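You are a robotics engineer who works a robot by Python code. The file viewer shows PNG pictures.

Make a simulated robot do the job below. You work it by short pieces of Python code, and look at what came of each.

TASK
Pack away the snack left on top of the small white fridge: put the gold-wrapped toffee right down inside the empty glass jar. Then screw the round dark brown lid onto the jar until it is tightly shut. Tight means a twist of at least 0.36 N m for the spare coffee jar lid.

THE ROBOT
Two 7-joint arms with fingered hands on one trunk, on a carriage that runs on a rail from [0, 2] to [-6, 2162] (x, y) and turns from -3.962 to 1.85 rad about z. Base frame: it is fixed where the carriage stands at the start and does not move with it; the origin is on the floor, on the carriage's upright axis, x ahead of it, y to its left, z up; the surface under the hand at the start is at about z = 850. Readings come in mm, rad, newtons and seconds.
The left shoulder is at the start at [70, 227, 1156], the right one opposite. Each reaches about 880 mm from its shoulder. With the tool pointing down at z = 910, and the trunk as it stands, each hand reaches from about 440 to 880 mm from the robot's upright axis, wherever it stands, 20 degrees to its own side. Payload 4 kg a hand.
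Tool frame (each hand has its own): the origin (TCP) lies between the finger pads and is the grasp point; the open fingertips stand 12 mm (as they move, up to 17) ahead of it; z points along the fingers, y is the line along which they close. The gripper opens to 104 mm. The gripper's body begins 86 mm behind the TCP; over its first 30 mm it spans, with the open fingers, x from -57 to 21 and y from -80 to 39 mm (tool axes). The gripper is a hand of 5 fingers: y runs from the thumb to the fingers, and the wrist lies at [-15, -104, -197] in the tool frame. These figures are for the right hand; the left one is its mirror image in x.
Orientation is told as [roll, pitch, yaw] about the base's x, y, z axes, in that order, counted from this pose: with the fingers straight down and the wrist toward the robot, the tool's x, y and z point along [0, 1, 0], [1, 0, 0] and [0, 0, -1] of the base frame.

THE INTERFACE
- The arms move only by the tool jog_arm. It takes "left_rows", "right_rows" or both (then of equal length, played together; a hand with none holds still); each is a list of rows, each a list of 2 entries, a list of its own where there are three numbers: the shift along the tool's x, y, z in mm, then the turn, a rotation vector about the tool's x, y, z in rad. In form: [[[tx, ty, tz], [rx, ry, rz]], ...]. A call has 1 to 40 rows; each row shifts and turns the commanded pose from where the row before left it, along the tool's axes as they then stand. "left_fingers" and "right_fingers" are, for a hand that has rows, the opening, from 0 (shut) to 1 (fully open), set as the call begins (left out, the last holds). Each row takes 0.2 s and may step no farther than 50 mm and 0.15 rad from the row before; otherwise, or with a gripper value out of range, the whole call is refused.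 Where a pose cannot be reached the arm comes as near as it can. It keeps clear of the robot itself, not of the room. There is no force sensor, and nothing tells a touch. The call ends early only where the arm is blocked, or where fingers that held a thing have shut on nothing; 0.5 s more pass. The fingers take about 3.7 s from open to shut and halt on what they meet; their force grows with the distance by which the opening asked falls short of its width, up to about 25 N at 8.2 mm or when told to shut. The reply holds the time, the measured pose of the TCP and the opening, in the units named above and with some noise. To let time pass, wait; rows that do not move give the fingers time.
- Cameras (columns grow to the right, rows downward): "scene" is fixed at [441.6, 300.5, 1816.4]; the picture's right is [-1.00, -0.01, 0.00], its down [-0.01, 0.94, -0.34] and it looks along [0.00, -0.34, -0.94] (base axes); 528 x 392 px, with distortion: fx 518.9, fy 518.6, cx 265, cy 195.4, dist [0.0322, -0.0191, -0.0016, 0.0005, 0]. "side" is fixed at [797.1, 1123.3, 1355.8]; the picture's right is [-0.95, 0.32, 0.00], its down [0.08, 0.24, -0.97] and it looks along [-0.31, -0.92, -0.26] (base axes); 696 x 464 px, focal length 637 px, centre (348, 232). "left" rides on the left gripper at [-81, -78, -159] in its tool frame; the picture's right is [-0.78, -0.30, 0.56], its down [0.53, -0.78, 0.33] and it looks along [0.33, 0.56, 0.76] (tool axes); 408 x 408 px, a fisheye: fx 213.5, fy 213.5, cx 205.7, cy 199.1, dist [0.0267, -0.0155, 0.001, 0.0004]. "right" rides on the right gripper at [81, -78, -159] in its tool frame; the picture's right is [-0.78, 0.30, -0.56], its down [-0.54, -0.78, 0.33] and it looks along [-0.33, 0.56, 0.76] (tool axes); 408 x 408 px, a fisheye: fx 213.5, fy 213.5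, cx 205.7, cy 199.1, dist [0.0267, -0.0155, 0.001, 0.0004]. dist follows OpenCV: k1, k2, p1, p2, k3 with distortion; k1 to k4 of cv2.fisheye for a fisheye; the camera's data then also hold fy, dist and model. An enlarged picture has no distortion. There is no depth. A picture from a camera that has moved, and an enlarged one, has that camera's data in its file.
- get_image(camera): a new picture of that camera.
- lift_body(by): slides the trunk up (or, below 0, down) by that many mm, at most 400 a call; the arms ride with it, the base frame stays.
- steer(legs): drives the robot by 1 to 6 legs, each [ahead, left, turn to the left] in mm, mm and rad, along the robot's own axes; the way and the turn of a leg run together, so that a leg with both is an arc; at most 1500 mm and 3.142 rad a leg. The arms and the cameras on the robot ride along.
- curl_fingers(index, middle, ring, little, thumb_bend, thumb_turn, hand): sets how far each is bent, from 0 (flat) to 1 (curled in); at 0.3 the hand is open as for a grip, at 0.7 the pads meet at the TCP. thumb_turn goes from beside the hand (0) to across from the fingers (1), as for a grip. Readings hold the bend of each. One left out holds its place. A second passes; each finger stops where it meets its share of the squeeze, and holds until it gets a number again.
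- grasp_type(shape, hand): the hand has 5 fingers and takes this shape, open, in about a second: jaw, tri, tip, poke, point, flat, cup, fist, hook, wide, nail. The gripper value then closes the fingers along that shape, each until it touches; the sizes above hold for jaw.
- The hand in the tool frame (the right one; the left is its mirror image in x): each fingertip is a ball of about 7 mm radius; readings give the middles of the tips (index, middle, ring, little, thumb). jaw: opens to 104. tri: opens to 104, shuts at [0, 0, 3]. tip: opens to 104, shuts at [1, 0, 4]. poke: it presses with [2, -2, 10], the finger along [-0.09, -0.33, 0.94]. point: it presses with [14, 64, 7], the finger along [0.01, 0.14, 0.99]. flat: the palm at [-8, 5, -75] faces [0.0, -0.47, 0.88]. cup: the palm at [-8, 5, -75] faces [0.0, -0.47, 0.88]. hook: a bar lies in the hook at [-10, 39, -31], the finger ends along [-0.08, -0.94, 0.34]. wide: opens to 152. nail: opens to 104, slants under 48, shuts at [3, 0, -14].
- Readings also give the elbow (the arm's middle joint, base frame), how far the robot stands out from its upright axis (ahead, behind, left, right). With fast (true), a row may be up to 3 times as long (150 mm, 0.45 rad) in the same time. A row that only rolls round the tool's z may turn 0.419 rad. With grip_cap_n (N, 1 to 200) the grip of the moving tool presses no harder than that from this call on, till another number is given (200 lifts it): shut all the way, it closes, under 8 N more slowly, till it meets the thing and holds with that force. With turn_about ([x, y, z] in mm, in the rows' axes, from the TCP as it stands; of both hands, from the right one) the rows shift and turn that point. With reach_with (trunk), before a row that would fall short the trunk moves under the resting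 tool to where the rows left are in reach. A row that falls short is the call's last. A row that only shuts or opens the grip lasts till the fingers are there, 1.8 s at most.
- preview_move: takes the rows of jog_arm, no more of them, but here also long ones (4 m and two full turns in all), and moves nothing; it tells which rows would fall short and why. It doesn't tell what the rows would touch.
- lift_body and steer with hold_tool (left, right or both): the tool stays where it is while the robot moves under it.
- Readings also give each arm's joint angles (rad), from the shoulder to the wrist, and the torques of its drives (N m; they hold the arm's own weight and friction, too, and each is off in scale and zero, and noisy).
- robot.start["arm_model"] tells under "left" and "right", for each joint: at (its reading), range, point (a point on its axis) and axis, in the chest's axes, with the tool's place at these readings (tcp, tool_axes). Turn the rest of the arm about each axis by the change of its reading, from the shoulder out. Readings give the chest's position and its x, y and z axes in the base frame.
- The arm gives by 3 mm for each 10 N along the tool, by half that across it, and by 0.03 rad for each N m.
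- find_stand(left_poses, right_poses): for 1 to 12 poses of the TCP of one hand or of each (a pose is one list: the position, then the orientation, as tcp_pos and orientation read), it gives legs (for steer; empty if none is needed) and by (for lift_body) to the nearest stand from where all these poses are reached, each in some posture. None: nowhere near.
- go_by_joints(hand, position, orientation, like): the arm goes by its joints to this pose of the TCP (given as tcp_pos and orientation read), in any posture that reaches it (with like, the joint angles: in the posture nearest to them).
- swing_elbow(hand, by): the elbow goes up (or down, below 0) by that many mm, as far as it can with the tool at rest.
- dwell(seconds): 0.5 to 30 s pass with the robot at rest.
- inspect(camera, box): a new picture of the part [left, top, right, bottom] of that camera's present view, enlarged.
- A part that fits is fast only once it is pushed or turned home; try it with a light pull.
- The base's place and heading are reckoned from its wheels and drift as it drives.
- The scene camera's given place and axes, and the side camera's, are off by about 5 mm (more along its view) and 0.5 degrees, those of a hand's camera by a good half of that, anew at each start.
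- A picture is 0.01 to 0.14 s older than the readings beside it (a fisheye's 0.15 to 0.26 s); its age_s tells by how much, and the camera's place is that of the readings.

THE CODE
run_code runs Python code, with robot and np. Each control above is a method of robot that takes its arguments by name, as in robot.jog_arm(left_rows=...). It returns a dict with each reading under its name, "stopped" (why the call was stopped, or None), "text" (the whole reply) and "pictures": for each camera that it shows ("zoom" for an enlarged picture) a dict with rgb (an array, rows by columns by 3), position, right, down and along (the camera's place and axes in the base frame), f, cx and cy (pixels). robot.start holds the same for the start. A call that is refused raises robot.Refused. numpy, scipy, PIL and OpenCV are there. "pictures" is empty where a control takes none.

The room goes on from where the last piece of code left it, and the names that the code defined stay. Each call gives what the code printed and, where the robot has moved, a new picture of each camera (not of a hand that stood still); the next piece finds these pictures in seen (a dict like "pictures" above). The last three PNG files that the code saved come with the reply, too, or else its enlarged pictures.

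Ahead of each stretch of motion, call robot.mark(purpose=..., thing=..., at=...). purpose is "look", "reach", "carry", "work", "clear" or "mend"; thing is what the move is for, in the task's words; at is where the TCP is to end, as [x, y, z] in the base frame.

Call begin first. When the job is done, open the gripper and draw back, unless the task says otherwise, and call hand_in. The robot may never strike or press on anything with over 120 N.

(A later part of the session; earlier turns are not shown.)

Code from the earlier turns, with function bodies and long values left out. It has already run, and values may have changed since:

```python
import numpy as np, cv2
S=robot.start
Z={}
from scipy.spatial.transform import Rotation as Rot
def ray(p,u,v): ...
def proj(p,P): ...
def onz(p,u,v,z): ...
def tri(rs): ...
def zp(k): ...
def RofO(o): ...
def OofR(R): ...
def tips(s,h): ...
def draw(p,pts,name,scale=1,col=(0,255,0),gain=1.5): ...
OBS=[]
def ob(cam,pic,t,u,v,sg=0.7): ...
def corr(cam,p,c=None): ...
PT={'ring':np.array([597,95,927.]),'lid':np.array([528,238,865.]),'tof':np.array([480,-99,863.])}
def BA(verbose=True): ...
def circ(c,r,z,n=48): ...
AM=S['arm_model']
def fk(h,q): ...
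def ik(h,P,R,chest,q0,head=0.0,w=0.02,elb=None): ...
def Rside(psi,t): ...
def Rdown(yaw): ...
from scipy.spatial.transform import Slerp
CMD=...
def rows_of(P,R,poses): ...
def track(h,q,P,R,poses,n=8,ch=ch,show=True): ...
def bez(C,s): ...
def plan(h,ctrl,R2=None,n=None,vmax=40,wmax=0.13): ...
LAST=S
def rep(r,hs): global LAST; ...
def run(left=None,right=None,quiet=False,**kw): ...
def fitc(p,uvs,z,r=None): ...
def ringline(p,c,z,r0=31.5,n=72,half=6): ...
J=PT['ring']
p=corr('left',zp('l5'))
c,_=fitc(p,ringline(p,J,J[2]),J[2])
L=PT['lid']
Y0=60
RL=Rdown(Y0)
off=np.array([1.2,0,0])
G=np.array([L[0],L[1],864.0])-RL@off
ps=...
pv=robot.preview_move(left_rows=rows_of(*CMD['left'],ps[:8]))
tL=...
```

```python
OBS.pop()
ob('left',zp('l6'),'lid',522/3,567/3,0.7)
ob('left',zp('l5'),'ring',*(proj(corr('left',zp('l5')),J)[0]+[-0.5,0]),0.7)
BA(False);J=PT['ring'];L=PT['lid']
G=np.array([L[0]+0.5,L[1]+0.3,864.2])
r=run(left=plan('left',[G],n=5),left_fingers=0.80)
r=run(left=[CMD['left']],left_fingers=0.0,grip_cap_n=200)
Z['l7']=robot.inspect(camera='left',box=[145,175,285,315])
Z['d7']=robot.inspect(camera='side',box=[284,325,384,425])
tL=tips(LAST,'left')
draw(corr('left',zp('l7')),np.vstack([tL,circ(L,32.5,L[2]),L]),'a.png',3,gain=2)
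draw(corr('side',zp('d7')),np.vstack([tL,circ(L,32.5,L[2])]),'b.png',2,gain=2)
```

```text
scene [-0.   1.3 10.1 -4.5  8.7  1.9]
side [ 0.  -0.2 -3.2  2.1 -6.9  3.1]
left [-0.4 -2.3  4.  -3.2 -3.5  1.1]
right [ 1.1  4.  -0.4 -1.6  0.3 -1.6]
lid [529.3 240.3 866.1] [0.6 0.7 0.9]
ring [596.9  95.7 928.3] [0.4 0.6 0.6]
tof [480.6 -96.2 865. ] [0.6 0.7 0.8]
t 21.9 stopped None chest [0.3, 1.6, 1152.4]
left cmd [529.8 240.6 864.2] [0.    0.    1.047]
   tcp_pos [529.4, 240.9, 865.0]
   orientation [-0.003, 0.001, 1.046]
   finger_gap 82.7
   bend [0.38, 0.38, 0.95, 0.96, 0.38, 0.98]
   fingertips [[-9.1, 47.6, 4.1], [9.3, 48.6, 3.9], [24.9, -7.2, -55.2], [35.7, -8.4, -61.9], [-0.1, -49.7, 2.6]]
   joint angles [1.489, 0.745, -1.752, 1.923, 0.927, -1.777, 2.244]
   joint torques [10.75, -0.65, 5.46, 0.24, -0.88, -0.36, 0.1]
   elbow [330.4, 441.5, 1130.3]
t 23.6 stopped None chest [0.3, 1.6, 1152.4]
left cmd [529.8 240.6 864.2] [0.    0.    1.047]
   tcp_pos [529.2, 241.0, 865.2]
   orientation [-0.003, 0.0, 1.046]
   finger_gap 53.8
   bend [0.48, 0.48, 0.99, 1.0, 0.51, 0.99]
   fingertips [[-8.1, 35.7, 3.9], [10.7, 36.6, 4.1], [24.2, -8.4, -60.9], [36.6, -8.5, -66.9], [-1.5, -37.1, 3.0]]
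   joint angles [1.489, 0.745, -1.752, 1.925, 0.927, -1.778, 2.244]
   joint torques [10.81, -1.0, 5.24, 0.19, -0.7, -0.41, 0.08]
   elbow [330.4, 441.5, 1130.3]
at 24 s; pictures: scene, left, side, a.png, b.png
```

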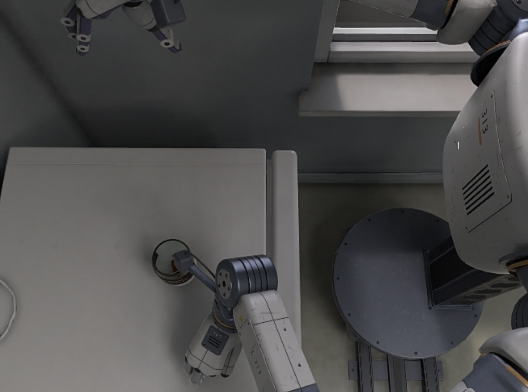

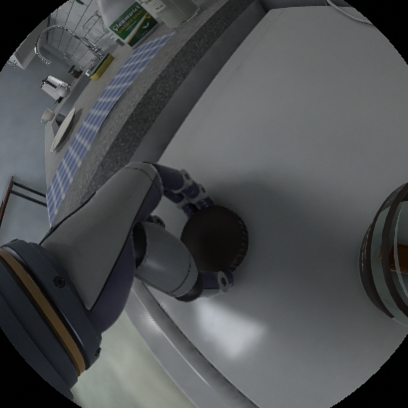

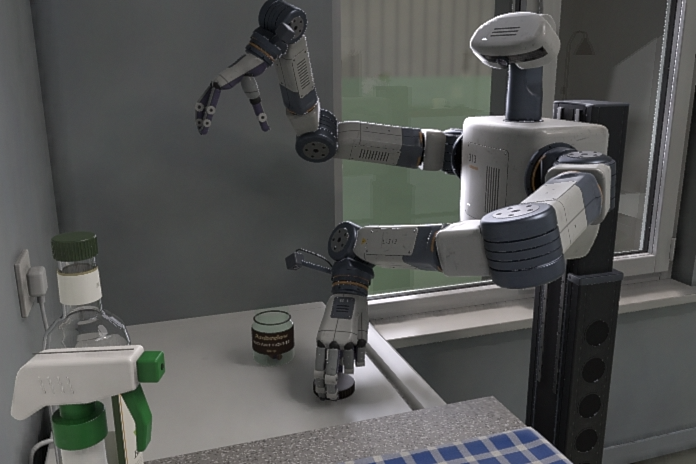

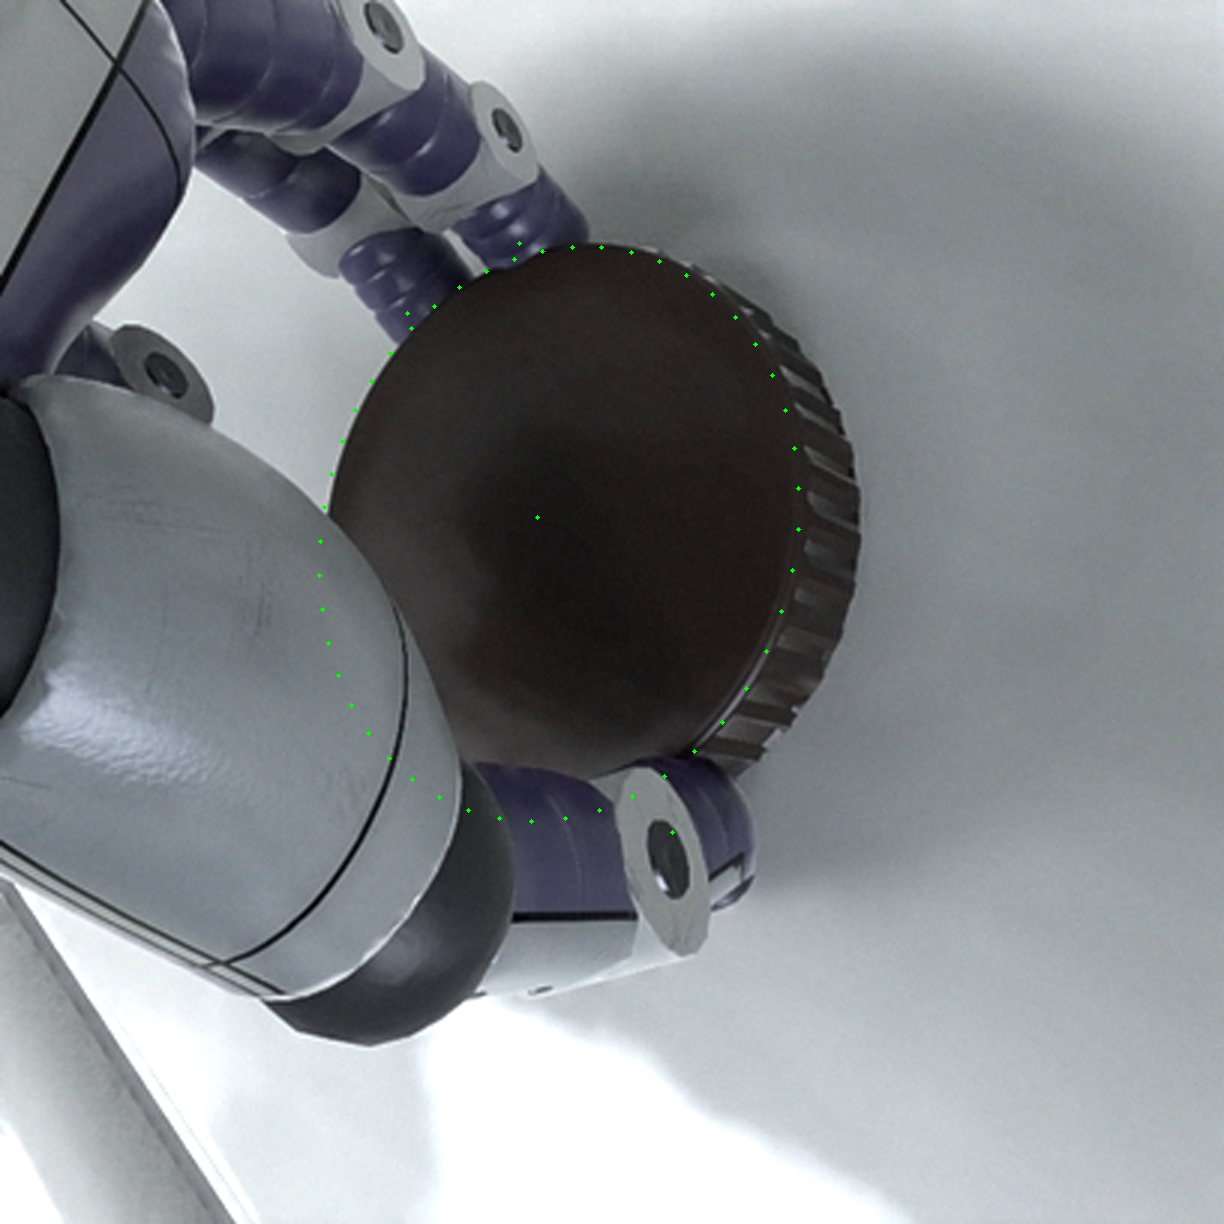

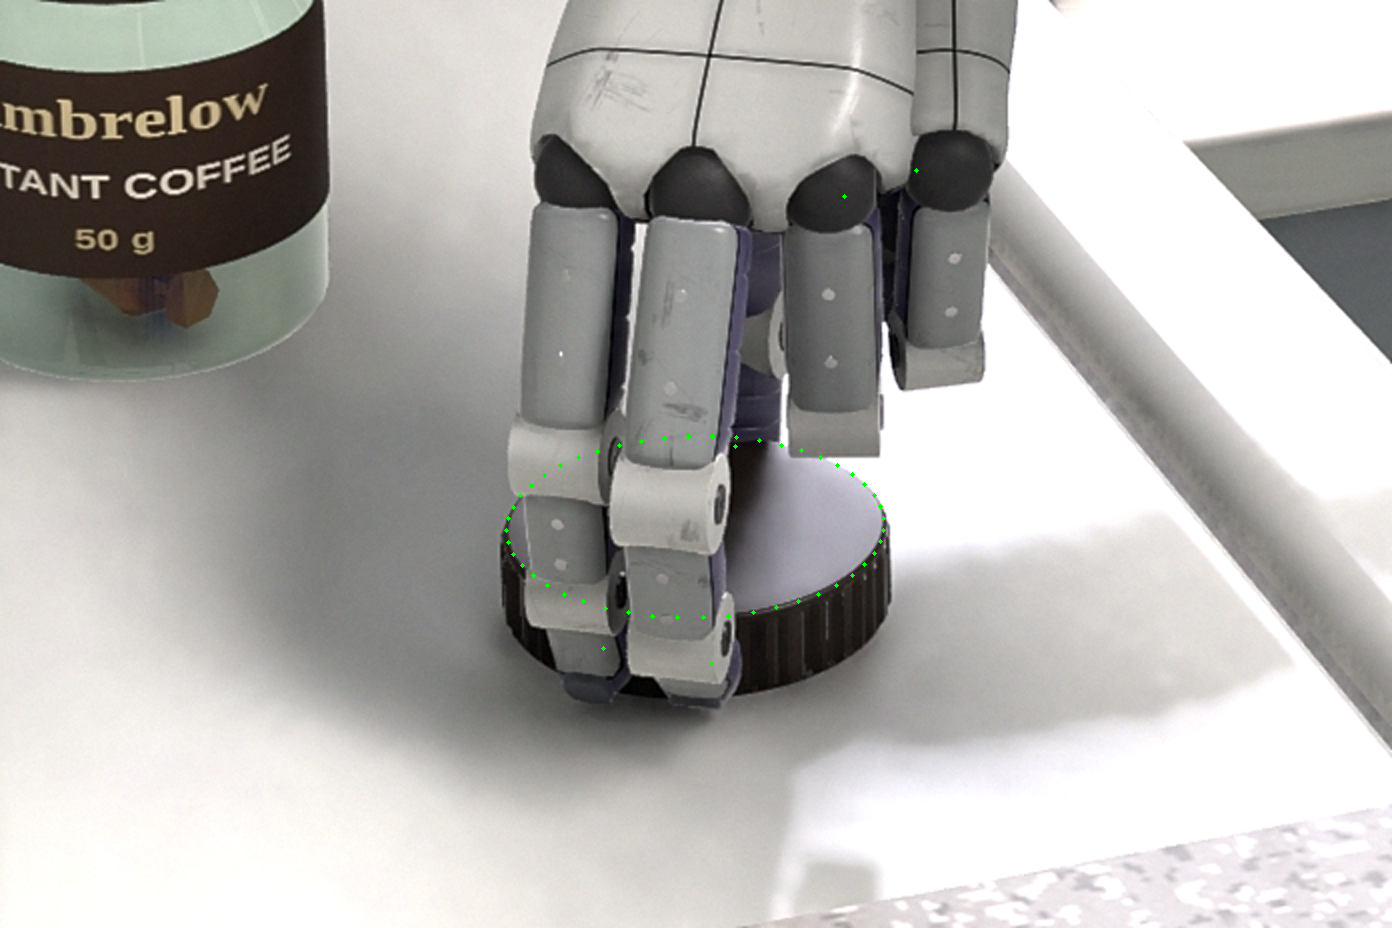

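```python
LIDPIC=zp('l7'); GRIP0=dict(LAST)
def jac(h,q):
    p,r,pts,ax=fk(h,q);return p,r,pts,np.vstack([np.cross(ax,p-pts).T/1000,ax.T])
def sim(h,q,poses,start,ch,k=0.0,mg=0.35,sub=3):
    rg=np.array(AM[h]['range']);q=np.array(q,float);out=[];P,R=start
    for P2,R2 in poses:
        sl=Slerp([0,1],Rot.from_matrix([R,R2]))
        for s in np.linspace(0,1,sub+1)[1:]:
            Ps=P+(P2-P)*s-ch;Rs=sl(s).as_matrix()
            for it in range(3):
                p,r,pts,Jm=jac(h,q);e=np.r_[(Ps-p)/1000,Rot.from_matrix(Rs@r.T).as_rotvec()];Ji=np.linalg.pinv(Jm)
                g=np.maximum(0,rg[:,0]+mg-q)-np.maximum(0,q-rg[:,1]+mg)
                q=q+Ji@e+((np.eye(7)-Ji@Jm)@g*k/sub if it==0 else 0)
        P,R=P2,R2;out.append((q.copy(),jac(h,q)[2]+ch))
    return out
sv=dict(CMD);ch=np.array([0,2,1154.])
CMD['left']=(np.array(S['left_tcp_pos']),Rdown(0));p1=plan('left',[[520,130,1060],[482,-96,1000],[481.6,-96,905]],Rdown(13.5));s1=CMD['left']
CMD['left']=(np.array([481.5,-96.3,864.3]),Rdown(13.5));p2=plan('left',[[481,-96,990],[560,35,1025],[596.8,95.1,975]],n=14);s2=CMD['left']
CMD['left']=(np.array([597.4,96.1,947.2]),Rdown(13.5));p3=plan('left',[[597,96,1012],[540,222,1015],[530.9,239.8,906]],Rdown(60),n=13);s3=CMD['left']
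CMD.update(sv)
for k,mg in [(0,.3),(1,.3),(3,.3),(1,.45),(0.3,.8)]:
    print(k,mg)
    print(' ',sim('left',S['left_joint angles'],p1,s1,ch,k,mg)[-1][1][3].round(),'vs 409 209 1134',
      sim('left',[1.468,0,-1.751,1.714,0.855,-1.672,1.984],p2,s2,ch,k,mg)[-1][1][3].round(),'vs 370 384 1171',
      sim('left',[1.581,0.538,-1.621,1.791,0.92,-1.484,1.531],p3,s3,ch,k,mg)[-1][1][3].round(),'vs 330 443 1147')
```

```text
0 0.3
  [ 386.  206. 1028.] vs 409 209 1134 [ 372.  383. 1173.] vs 370 384 1171 [ 330.  446. 1135.] vs 330 443 1147
1 0.3
  [ 410.  210. 1145.] vs 409 209 1134 [ 372.  383. 1177.] vs 370 384 1171 [ 334.  442. 1166.] vs 330 443 1147
3 0.3
  [ 410.  209. 1154.] vs 409 209 1134 [ 372.  383. 1180.] vs 370 384 1171 [ 336.  438. 1187.] vs 330 443 1147
1 0.45
  [ 407.  200. 1192.] vs 409 209 1134 [ 369.  379. 1214.] vs 370 384 1171 [ 337.  432. 1207.] vs 330 443 1147
0.3 0.8
  [ 404.  195. 1210.] vs 409 209 1134 [ 366.  373. 1238.] vs 370 384 1171 [ 337.  434. 1201.] vs 330 443 1147
at 24 s; pictures: none, as the robot has not moved
```

```python
RH=Rside(70,15);dH=np.array([np.cos(np.radians(70)),np.sin(np.radians(70)),0])
H=np.array([J[0],J[1],901.])+3*dH
def plan2(h,ctrl,R2,n,lead=0.75):
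    P,R=CMD[h];ps=plan(h,ctrl,R2,n=n);sl=Slerp([0,1],Rot.from_matrix([R,R2]));out=[]
    for i,(p,_) in enumerate(ps):
        t=min(1,(i+1)/n/lead);out.append((p,sl(min(1,3*t*t-2*t**3)).as_matrix()))
    return out
RP=np.array([[6,59,3],[-28,60,0],[-43,57,-19],[0,-60,2],[0,-50,-50],[81,-78,-159],[95,-90,-175],[-15,-104,-197],[-8,5,-75],[-58,20,-90.]])
LP=CMD['left'][0]+np.array([[-81,-78,-159],[-95,-90,-175],[15,-104,-197],[0,-37,0.]])@CMD['left'][1].T
ch=np.array(LAST['chest position'])
PRE=H-55*RH[:,2]
ps=plan2('right',[[700,-20,1130],PRE-40*dH+[0,0,45],PRE],RH,26,0.9)
for (P,R),(q,pts) in zip(ps,sim('right',LAST['right_joint angles'],ps,CMD['right'],ch,1,0.27)):
    W=P+RP@R.T
    dl=np.linalg.norm(W[:,None]-LP[None],axis=2).min()
    dj=np.hypot(np.maximum(0,np.linalg.norm(W[:,:2]-J[:2],axis=1)-37),np.maximum(0,W[:,2]-944)).min()
    print(P.round(),q.round(2),'elb',pts[3].round(),'wr',pts[5].round(),'dleft',round(dl),'djar',round(dj),'minz',round(W[:,2].min()))
rw=np.array(rows_of(*CMD['right'],ps));print(np.linalg.norm(rw,axis=2).max(0))
print(robot.preview_move(right_rows=rows_of(*CMD['right'],ps+[(H,RH)]))['text'])
```

```text
[ 617. -109. 1238.] [ 1.68  0.3  -0.78  1.39  0.9  -1.98  0.73] elb [ 396. -311. 1201.] wr [ 512. -125. 1435.] dleft 299 djar 339 minz 1236
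[ 619. -107. 1235.] [ 1.69  0.32 -0.82  1.39  0.94 -1.94  0.77] elb [ 394. -317. 1204.] wr [ 513. -126. 1432.] dleft 294 djar 334 minz 1233
[ 623. -103. 1230.] [ 1.69  0.34 -0.85  1.4   0.97 -1.9   0.81] elb [ 392. -323. 1203.] wr [ 516. -128. 1425.] dleft 287 djar 327 minz 1227
[ 627.  -97. 1223.] [ 1.67  0.36 -0.87  1.41  0.99 -1.85  0.85] elb [ 391. -328. 1199.] wr [ 518. -129. 1416.] dleft 277 djar 317 minz 1220
[ 632.  -90. 1213.] [ 1.65  0.37 -0.87  1.43  1.   -1.8   0.9 ] elb [ 391. -333. 1191.] wr [ 521. -131. 1403.] dleft 265 djar 304 minz 1210
[ 636.  -83. 1202.] [ 1.61  0.38 -0.87  1.46  1.   -1.75  0.96] elb [ 390. -337. 1179.] wr [ 523. -133. 1388.] dleft 251 djar 289 minz 1198
[ 640.  -74. 1188.] [ 1.56  0.39 -0.86  1.5   0.99 -1.7   1.01] elb [ 390. -340. 1162.] wr [ 524. -135. 1370.] dleft 235 djar 272 minz 1183
[ 643.  -65. 1173.] [ 1.5   0.41 -0.84  1.55  0.97 -1.65  1.08] elb [ 389. -344. 1143.] wr [ 523. -137. 1348.] dleft 218 djar 254 minz 1166
[ 644.  -56. 1156.] [ 1.43  0.42 -0.82  1.6   0.94 -1.59  1.14] elb [ 385. -349. 1122.] wr [ 520. -139. 1324.] dleft 199 djar 234 minz 1148
[ 643.  -47. 1138.] [ 1.36  0.44 -0.81  1.66  0.91 -1.52  1.22] elb [ 380. -354. 1099.] wr [ 516. -141. 1297.] dleft 181 djar 213 minz 1128
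[ 641.  -38. 1119.] [ 1.28  0.45 -0.79  1.72  0.87 -1.45  1.29] elb [ 373. -359. 1075.] wr [ 510. -142. 1268.] dleft 162 djar 191 minz 1107
[ 638.  -30. 1100.] [ 1.19  0.47 -0.78  1.78  0.82 -1.38  1.36] elb [ 363. -364. 1051.] wr [ 502. -143. 1237.] dleft 145 djar 170 minz 1086
[ 633.  -22. 1080.] [ 1.1   0.48 -0.77  1.83  0.76 -1.3   1.44] elb [ 352. -367. 1026.] wr [ 493. -143. 1206.] dleft 129 djar 149 minz 1064
[ 627.  -14. 1061.] [ 1.01  0.48 -0.76  1.88  0.69 -1.23  1.51] elb [ 338. -370. 1001.] wr [ 483. -142. 1175.] dleft 115 djar 128 minz 1043
[ 620.   -7. 1042.] [ 0.92  0.49 -0.76  1.92  0.61 -1.15  1.57] elb [ 322. -370.  977.] wr [ 473. -141. 1143.] dleft 106 djar 109 minz 1022
[ 613.    0. 1023.] [ 0.82  0.48 -0.75  1.95  0.53 -1.07  1.63] elb [ 306. -369.  954.] wr [ 462. -139. 1113.] dleft 100 djar 91 minz 1000
[ 606.    7. 1006.] [ 0.73  0.47 -0.74  1.97  0.44 -1.    1.69] elb [ 288. -366.  932.] wr [ 452. -135. 1083.] dleft 98 djar 76 minz 979
[599.  13. 989.] [ 0.65  0.45 -0.73  1.98  0.36 -0.92  1.73] elb [ 270. -360.  913.] wr [ 442. -131. 1056.] dleft 101 djar 63 minz 959
[593.  19. 973.] [ 0.57  0.43 -0.72  1.98  0.28 -0.86  1.77] elb [ 252. -354.  895.] wr [ 433. -127. 1031.] dleft 106 djar 53 minz 942
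[588.  25. 959.] [ 0.5   0.41 -0.71  1.98  0.22 -0.79  1.8 ] elb [ 236. -346.  881.] wr [ 426. -122. 1009.] dleft 112 djar 47 minz 925
[583.  31. 946.] [ 0.44  0.38 -0.71  1.96  0.16 -0.74  1.82] elb [ 222. -338.  870.] wr [ 420. -116.  990.] dleft 117 djar 45 minz 911
[580.  36. 935.] [ 0.4   0.36 -0.7   1.95  0.12 -0.69  1.83] elb [ 211. -330.  861.] wr [ 416. -111.  974.] dleft 121 djar 45 minz 899
[579.  41. 927.] [ 0.38  0.34 -0.7   1.93  0.09 -0.66  1.84] elb [ 205. -324.  856.] wr [ 414. -106.  963.] dleft 125 djar 44 minz 890
[579.  45. 920.] [ 0.37  0.33 -0.71  1.91  0.07 -0.65  1.84] elb [ 202. -320.  854.] wr [ 414. -102.  957.] dleft 128 djar 40 minz 884
[579.  48. 916.] [ 0.37  0.32 -0.71  1.9   0.06 -0.64  1.84] elb [ 202. -317.  852.] wr [415. -99. 953.] dleft 130 djar 38 minz 880
[580.  49. 915.] [ 0.37  0.31 -0.71  1.89  0.06 -0.64  1.84] elb [ 202. -316.  852.] wr [415. -98. 952.] dleft 130 djar 38 minz 879
[21.73838445  0.08633875]
every row is in reach
right fingertips at the last pose, as now bent (base frame): [[653.0, 82.0, 906.0], [653.0, 79.0, 890.0], [650.0, 71.0, 874.0], [640.0, 51.0, 865.0], [542.0, 120.0, 901.0]]
at 24 s; pictures: scene, side
```

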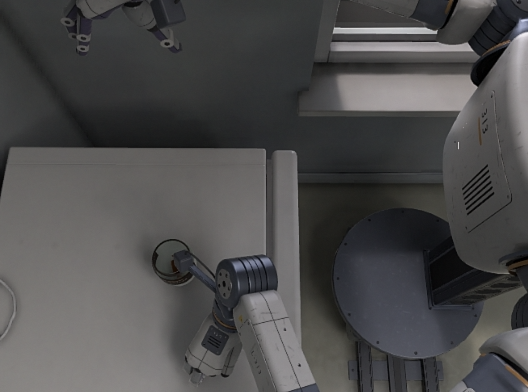

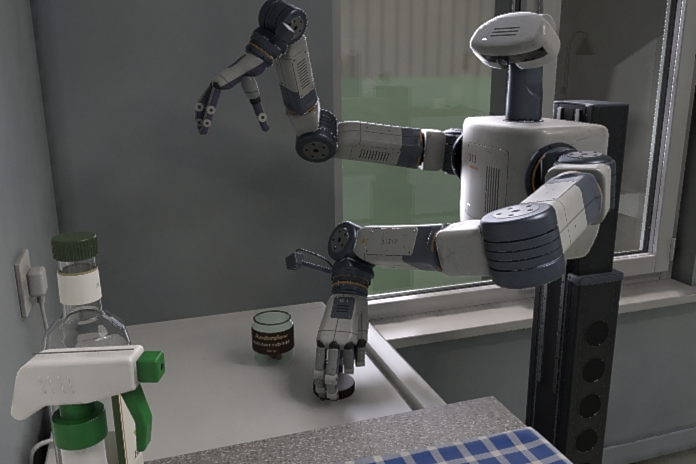

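```python
import time
def rbez(Rs,u):
    Rs=list(Rs)
    while len(Rs)>1: Rs=[a*Rot.from_rotvec((a.inv()*b).as_rotvec()*u) for a,b in zip(Rs[:-1],Rs[1:])]
    return Rs[0]
def mk(x,n):
    P,R=CMD['right'];Ra,Rb=Rot.from_matrix(R),Rot.from_matrix(RH)
    m1=Rot.from_rotvec(x[6:9]/150)*rbez([Ra,Rb],1/3);m2=Rot.from_rotvec(x[9:12]/150)*rbez([Ra,Rb],.8)
    C=[P,P+(PRE-P)/3+x[:3],P+(PRE-P)*2/3+x[3:6],PRE]
    return [(bez(C,u),rbez([Ra,m1,m2,Rb],u).as_matrix()) for u in n]
def ev(x,show=False,us=np.linspace(0,1,13)[1:],sub=1,k=1.0):
    ps=mk(x,us);c=0;prev=CMD['right'];ey=0
    for (P,R),(q,pts) in zip(ps,sim('right',LAST['right_joint angles'],ps,CMD['right'],ch,k,0.27,sub)):
        W=P+RP@R.T
        dl=np.linalg.norm(W[:,None]-LP[None],axis=2).min()
        dj=np.hypot(np.maximum(0,np.linalg.norm(W[:,:2]-J[:2],axis=1)-37),np.maximum(0,W[:,2]-944)).min()
        c+=max(0,-308-pts[3][1])**2*3+max(0,90-dl)**2*3+max(0,32-dj)**2*5+max(0,875-W[:,2].min())**2*5
        c+=np.sum((P-prev[0])**2)+np.sum((150*Rot.from_matrix(prev[1].T@R).as_rotvec())**2);prev=(P,R)
        if show: print(P.round(),q.round(2),'elb',pts[3].round(),'wr',pts[5].round(),'dleft',round(dl),'djar',round(dj),'minz',round(W[:,2].min()))
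    return c
from scipy.optimize import minimize
t0=time.time();x=np.array([60,40,0,40,0,0,0,0,0,0,0,0.]);print(ev(x),time.time()-t0)
class TO(Exception):pass
best=[1e18,x]
def f(x):
    if time.time()-t0>40: raise TO()
    c=ev(x)
    if c<best[0]: best[:]=[c,x.copy()]
    return c/1000
try: minimize(f,x,method='L-BFGS-B',options={'maxiter':25,'eps':0.3})
except TO: pass
print(best[0],best[1].round());ev(best[1],True,sub=3,k=2)
```

```text
33132.05662013615 0.020587921142578125
16791.47239389867 [ 54.  52.   6.  53.  42. -12.  24.  21.  41. -23.  54.  60.]
[ 625.  -85. 1213.] [ 1.61  0.31 -0.77  1.39  0.97 -1.88  0.8 ] elb [ 398. -313. 1180.] wr [ 528. -131. 1410.] dleft 267 djar 307 minz 1208
[ 632.  -63. 1187.] [ 1.54  0.32 -0.77  1.4   1.03 -1.77  0.87] elb [ 398. -317. 1158.] wr [ 542. -135. 1378.] dleft 234 djar 275 minz 1175
[ 637.  -43. 1159.] [ 1.46  0.32 -0.74  1.42  1.05 -1.69  0.92] elb [ 397. -317. 1129.] wr [ 554. -137. 1344.] dleft 203 djar 243 minz 1143
[ 639.  -25. 1131.] [ 1.36  0.31 -0.71  1.45  1.06 -1.6   0.97] elb [ 394. -316. 1099.] wr [ 561. -139. 1307.] dleft 173 djar 211 minz 1111
[ 640.   -9. 1103.] [ 1.26  0.32 -0.69  1.49  1.05 -1.52  1.02] elb [ 387. -317. 1068.] wr [ 563. -139. 1268.] dleft 146 djar 180 minz 1080
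[ 638.    4. 1075.] [ 1.16  0.32 -0.67  1.54  1.03 -1.43  1.08] elb [ 376. -318. 1036.] wr [ 560. -139. 1228.] dleft 121 djar 149 minz 1049
[ 634.   16. 1047.] [ 1.05  0.32 -0.66  1.6   0.98 -1.33  1.14] elb [ 361. -320. 1003.] wr [ 550. -138. 1186.] dleft 100 djar 119 minz 1019
[ 627.   26. 1019.] [ 0.93  0.33 -0.65  1.67  0.91 -1.22  1.22] elb [ 340. -323.  970.] wr [ 535. -136. 1144.] dleft 88 djar 89 minz 990
[619.  34. 992.] [ 0.8   0.33 -0.64  1.75  0.8  -1.1   1.3 ] elb [ 314. -323.  936.] wr [ 513. -132. 1099.] dleft 86 djar 62 minz 960
[608.  40. 966.] [ 0.65  0.32 -0.63  1.82  0.65 -0.98  1.39] elb [ 280. -320.  902.] wr [ 485. -125. 1053.] dleft 97 djar 39 minz 932
[595.  45. 940.] [ 0.47  0.28 -0.6   1.87  0.43 -0.83  1.48] elb [ 235. -306.  866.] wr [ 452. -115. 1004.] dleft 111 djar 32 minz 904
[580.  49. 915.] [ 0.27  0.18 -0.56  1.89  0.17 -0.66  1.55] elb [ 175. -275.  833.] wr [415. -98. 952.] dleft 130 djar 38 minz 879
at 24 s; pictures: none, as the robot has not moved
```

```python
ts=np.linspace(0,1,25)[1:];us=3*ts**2-2*ts**3
ps=mk(best[1],us);rw=np.array(rows_of(*CMD['right'],ps));print(np.linalg.norm(rw,axis=2).max(0))
pv=robot.preview_move(right_rows=rows_of(*CMD['right'],ps+[(H,RH)]));print(pv['text'])
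assert 'every row is in reach' in pv['text'] and np.linalg.norm(rw,axis=2).max(0)[1]<0.149
robot.mark(purpose='reach',thing='glass jar',at=H.tolist())
r=run(right=ps,right_fingers=1.0)
print(r['left_tcp_pos'],r['left_finger_gap'],r['stands out'])
Z['r8']=robot.inspect(camera='right',box=[90,160,260,330])
Z['d8']=robot.inspect(camera='side',box=[200,230,400,410])
tR=tips(LAST,'right')
draw(corr('right',zp('r8')),np.vstack([tR,circ(J,31.5,J[2])]),'a.png',2,gain=2)
draw(corr('side',zp('d8')),tR,'b.png',2,gain=2)
```

```text
[23.48729326  0.08036293]
every row is in reach
right fingertips at the last pose, as now bent (base frame): [[653.0, 83.0, 906.0], [653.0, 79.0, 889.0], [650.0, 71.0, 874.0], [641.0, 51.0, 864.0], [542.0, 120.0, 901.0]]
t 29.1 stopped None chest [0.7, 2.1, 1157.2]
right cmd [579.8  48.6 915.2] [ 1.309  0.    -0.349]
   tcp_pos [578.6, 49.6, 914.2]
   orientation [1.308, 0.004, -0.345]
   finger_gap 103.9
   bend [0.3, 0.3, 0.3, 0.3, 0.3, 0.97]
   fingertips [[6.2, 58.1, 2.4], [-11.6, 59.5, 3.7], [-27.9, 59.2, 0.2], [-42.6, 56.4, -19.1], [-0.3, -59.3, 1.5]]
   joint angles [0.278, 0.209, -0.585, 1.892, 0.154, -0.644, 1.602]
   joint torques [10.76, -1.19, 1.3, 6.4, -0.26, 1.29, -0.04]
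   elbow [176.7, -283.0, 837.7]
[529.3, 240.9, 865.4] 52.3 [646.0, 228.0, 2381.0, 354.0]
at 29 s; pictures: scene, right, side, a.png, b.png
```

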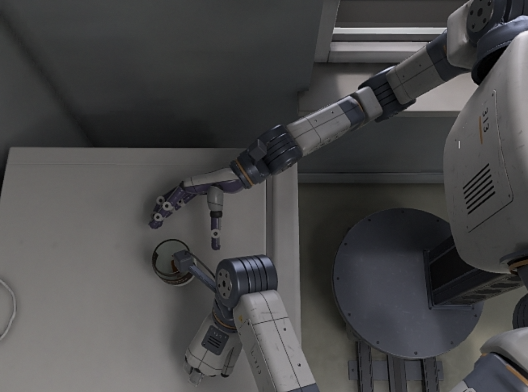

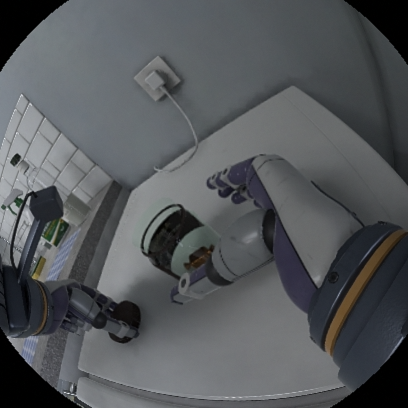

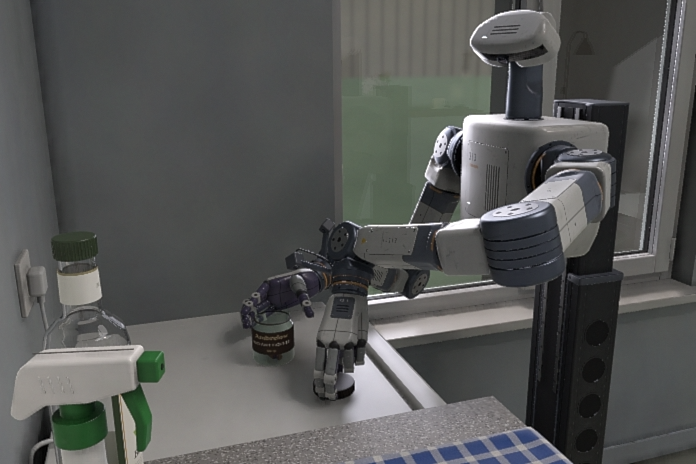

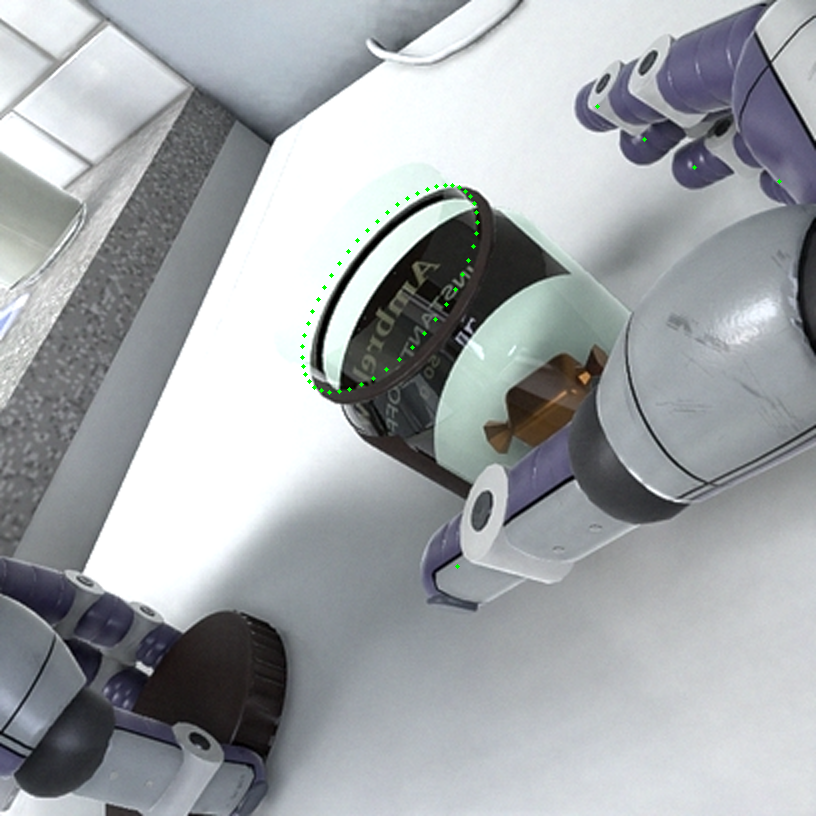

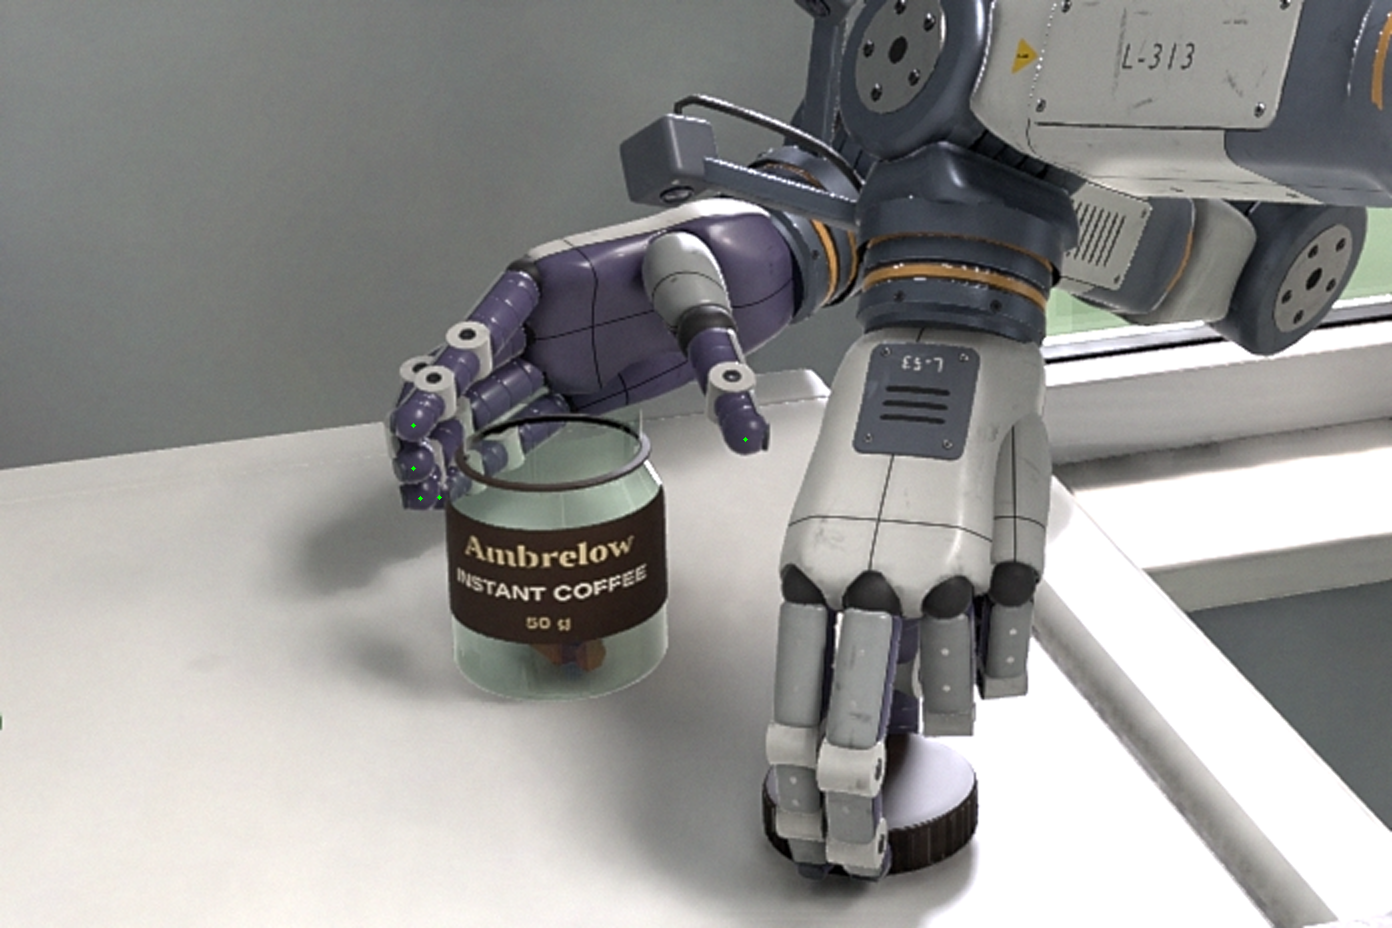

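```python
H2=H+[0.6,-0.3,0]
r=run(right=plan('right',[H2],n=6),right_fingers=0.9)
r=run(right=[CMD['right']],right_fingers=0.0,grip_cap_n=200)
print(r['left_tcp_pos'],r['left_finger_gap'],r['stands out'])
Z['r9']=robot.inspect(camera='right',box=[110,150,280,320])
Z['d9']=robot.inspect(camera='side',box=[228,285,318,375])
Z['s9']=robot.inspect(camera='scene',box=[135,215,215,295])
tR=tips(LAST,'right')
draw(corr('right',zp('r9')),np.vstack([tR,circ(J,31.5,J[2])]),'a.png',2,gain=2)
draw(corr('side',zp('d9')),np.vstack([tR,circ(J,31.5,J[2]),circ(J,30.2,J[2]+15.9),circ(J,35,853)]),'b.png',2,gain=2)
draw(corr('scene',zp('s9')),np.vstack([tR,circ(J,31.5,J[2])]),'c.png',2,gain=2)
```

```text
t 30.6 stopped None chest [0.7, 2.1, 1156.9]
right cmd [598.6  98.2 901. ] [ 1.309  0.    -0.349]
   tcp_pos [596.8, 98.5, 900.9]
   orientation [1.308, 0.002, -0.345]
   finger_gap 94.5
   bend [0.35, 0.34, 0.34, 0.34, 0.32, 0.97]
   fingertips [[5.6, 53.1, 4.5], [-11.3, 54.0, 3.7], [-27.6, 53.9, -0.2], [-42.9, 53.8, -17.8], [0.8, -54.1, 3.4]]
   joint angles [0.321, 0.073, -0.618, 1.733, 0.063, -0.6, 1.6]
   joint torques [11.99, -3.76, 1.01, 7.32, -0.28, 1.28, -0.19]
   elbow [192.6, -234.8, 837.7]
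t 32.6 stopped None chest [0.7, 2.1, 1156.8]
right cmd [598.6  98.2 901. ] [ 1.309  0.    -0.349]
   tcp_pos [596.8, 98.4, 901.2]
   orientation [1.308, 0.002, -0.345]
   finger_gap 63.7
   bend [0.47, 0.46, 0.46, 0.5, 0.45, 0.99]
   fingertips [[6.2, 37.3, 3.7], [-11.4, 38.7, 3.6], [-27.9, 39.2, 0.0], [-43.3, 35.1, -12.5], [0.3, -40.7, 3.6]]
   joint angles [0.321, 0.072, -0.618, 1.735, 0.063, -0.6, 1.599]
   joint torques [11.49, -1.76, 0.69, 6.97, 0.14, 1.26, -0.15]
   elbow [192.6, -236.7, 838.3]
[529.3, 241.0, 865.2] 52.3 [652.0, 228.0, 2381.0, 304.0]
at 33 s; pictures: scene, right, side, a.png, b.png, c.png
```

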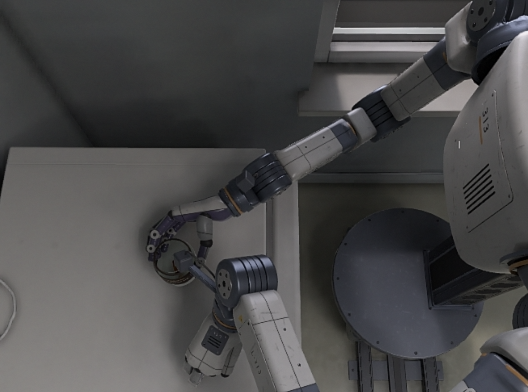

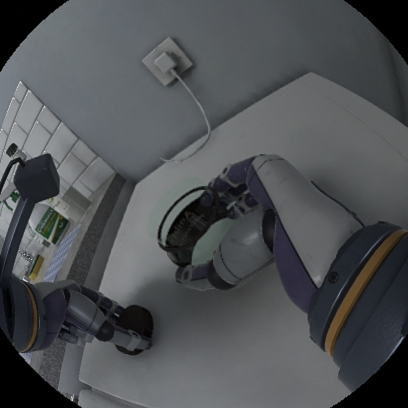

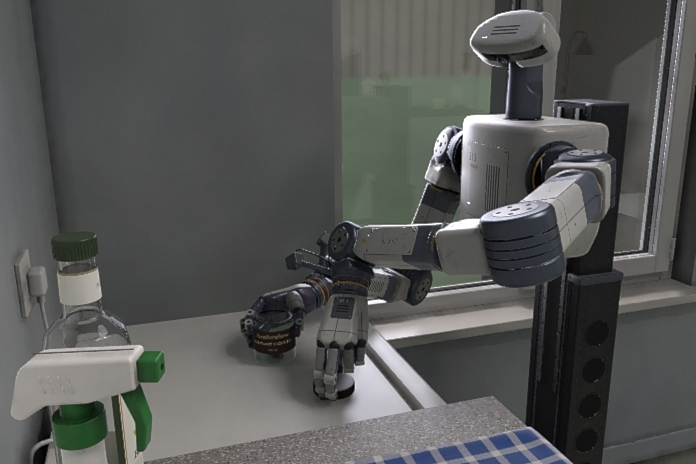

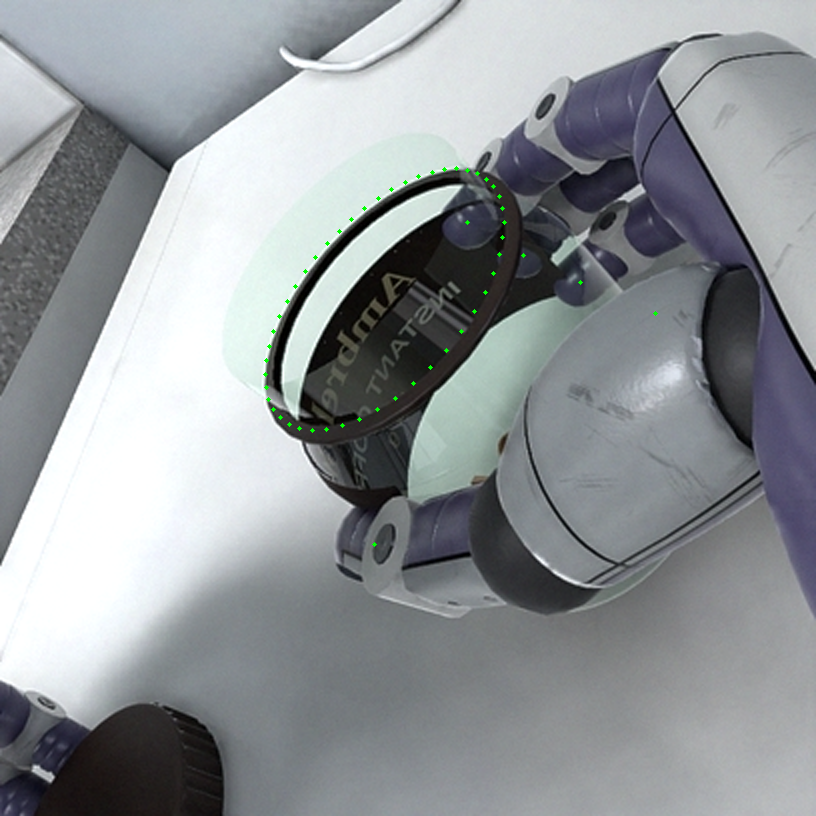

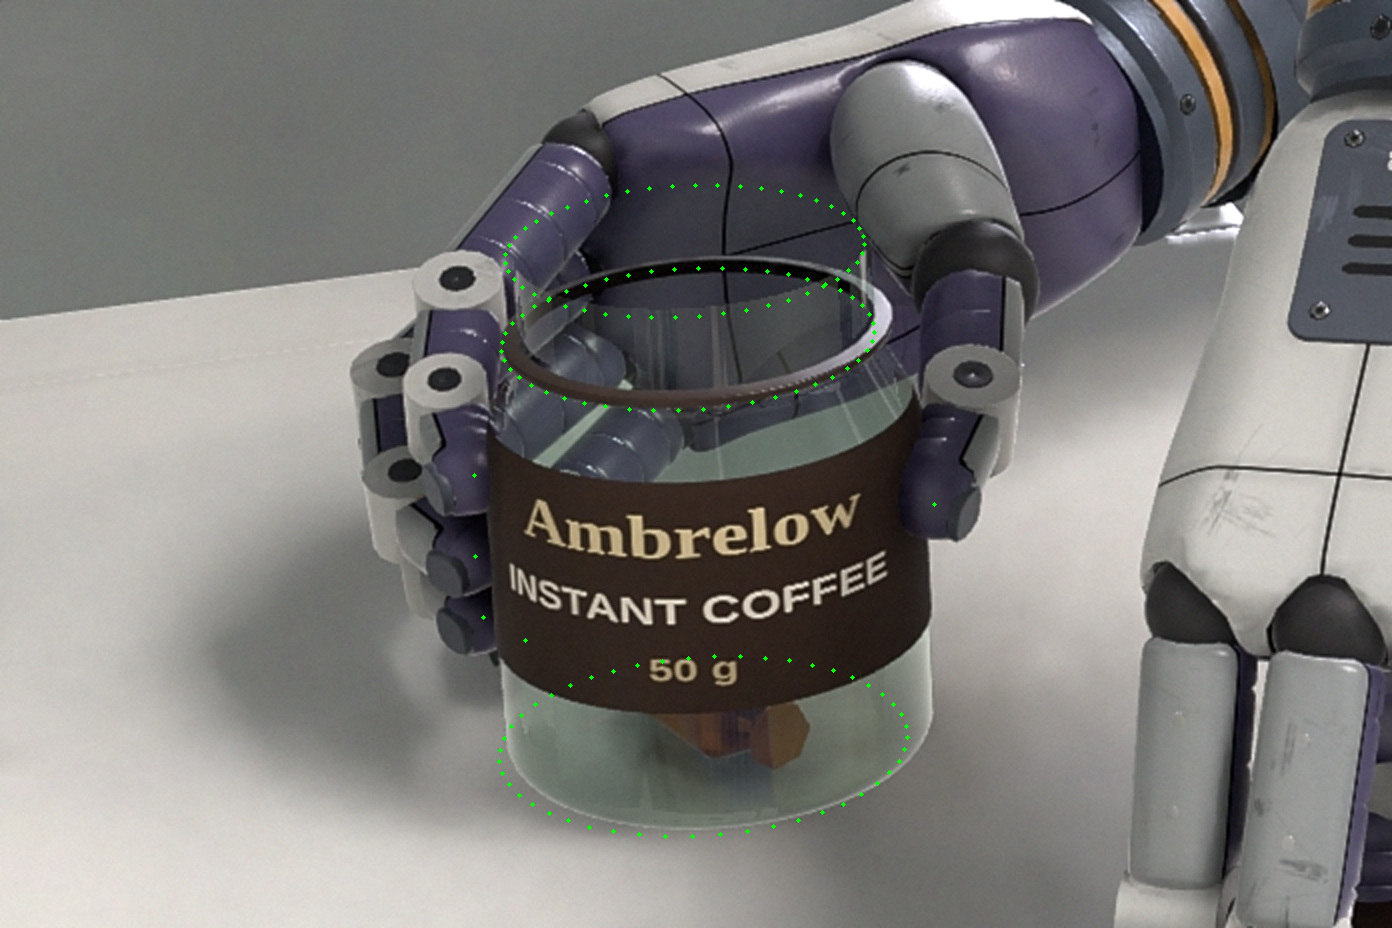

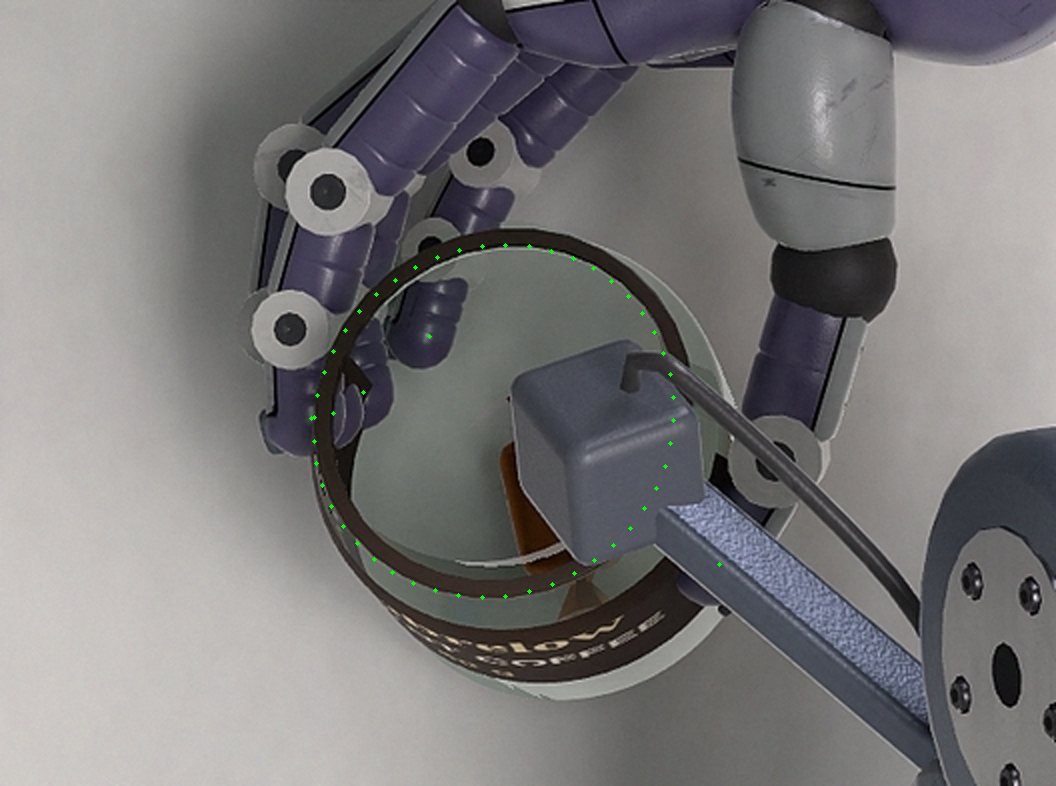

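```python
p=corr('scene',zp('s9'))
c,e=fitc(p,np.array([(520,238),(600,262),(655,312),(679,365),(590,559),(510,588),(430,579),(370,543),(335,490),(326,410),(380,290),(440,251)])/2,J[2]);print(c,e)
J2=np.array([c[0],c[1],J[2]])
P=CMD['left'][0]
ps=plan('left',[P+[0,0,135],[565,160,1010],[J2[0]+0.3,J2[1],970]],n=13)
print([(round(float(np.linalg.norm(p[:2]-J2[:2]))),round(p[2]-14.5)) for p,_ in ps])
robot.mark(purpose='carry',thing='round dark brown lid',at=[float(J2[0]),float(J2[1]),949])
r=run(left=ps)
print(r['right_tcp_pos'],r['right_finger_gap'])
Z['r10']=robot.inspect(camera='right',box=[100,130,250,280])
Z['d10']=robot.inspect(camera='side',box=[228,265,318,355])
Z['l10']=robot.inspect(camera='left',box=[145,175,285,315])
def lidpts(s,dz=0):
    R=RofO(s['left_orientation']);P=np.array(s['left_tcp_pos'])
    return P+np.vstack([circ([0,0],32.5,-0.9+dz),circ([0,0],33,14+dz)])@R.T
draw(corr('right',zp('r10')),None,'a.png',3,gain=1.6)
draw(corr('side',zp('d10')),np.vstack([lidpts(LAST),circ(J2,31.5,J[2]),circ(J2,30.2,J[2]+15.9)]),'b.png',2,gain=2)
draw(corr('left',zp('l10')),np.vstack([lidpts(LAST),circ(J2,31.5,J[2])]),'c.png',3,gain=2)
```

```text
[595.54770869  94.34125572  31.4816986 ] 0.2588139071681969
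[(160, 854), (160, 866), (158, 883), (154, 905), (145, 930), (129, 953), (106, 969), (78, 976), (53, 974), (31, 969), (14, 963), (4, 957), (0, 956)]
t 35.6 stopped None chest [0.6, 2.0, 1156.8]
left cmd [595.8  94.3 970. ] [0.    0.    1.047]
   tcp_pos [595.0, 93.0, 969.9]
   orientation [-0.003, 0.0, 1.046]
   finger_gap 51.4
   bend [0.49, 0.48, 1.0, 1.0, 0.55, 1.0]
   fingertips [[-8.2, 34.3, 3.8], [9.0, 36.3, 4.0], [24.7, -4.3, -64.9], [37.2, -5.2, -70.8], [0.9, -36.5, 3.1]]
   joint angles [1.827, 0.253, -1.888, 1.513, 1.337, -1.749, 2.248]
   joint torques [13.08, -1.05, 5.37, -3.15, -0.87, -0.41, 0.1]
   elbow [394.1, 293.0, 1234.0]
[596.7, 98.4, 901.2] 60.9
at 36 s; pictures: scene, left, side, a.png, b.png, c.png
```

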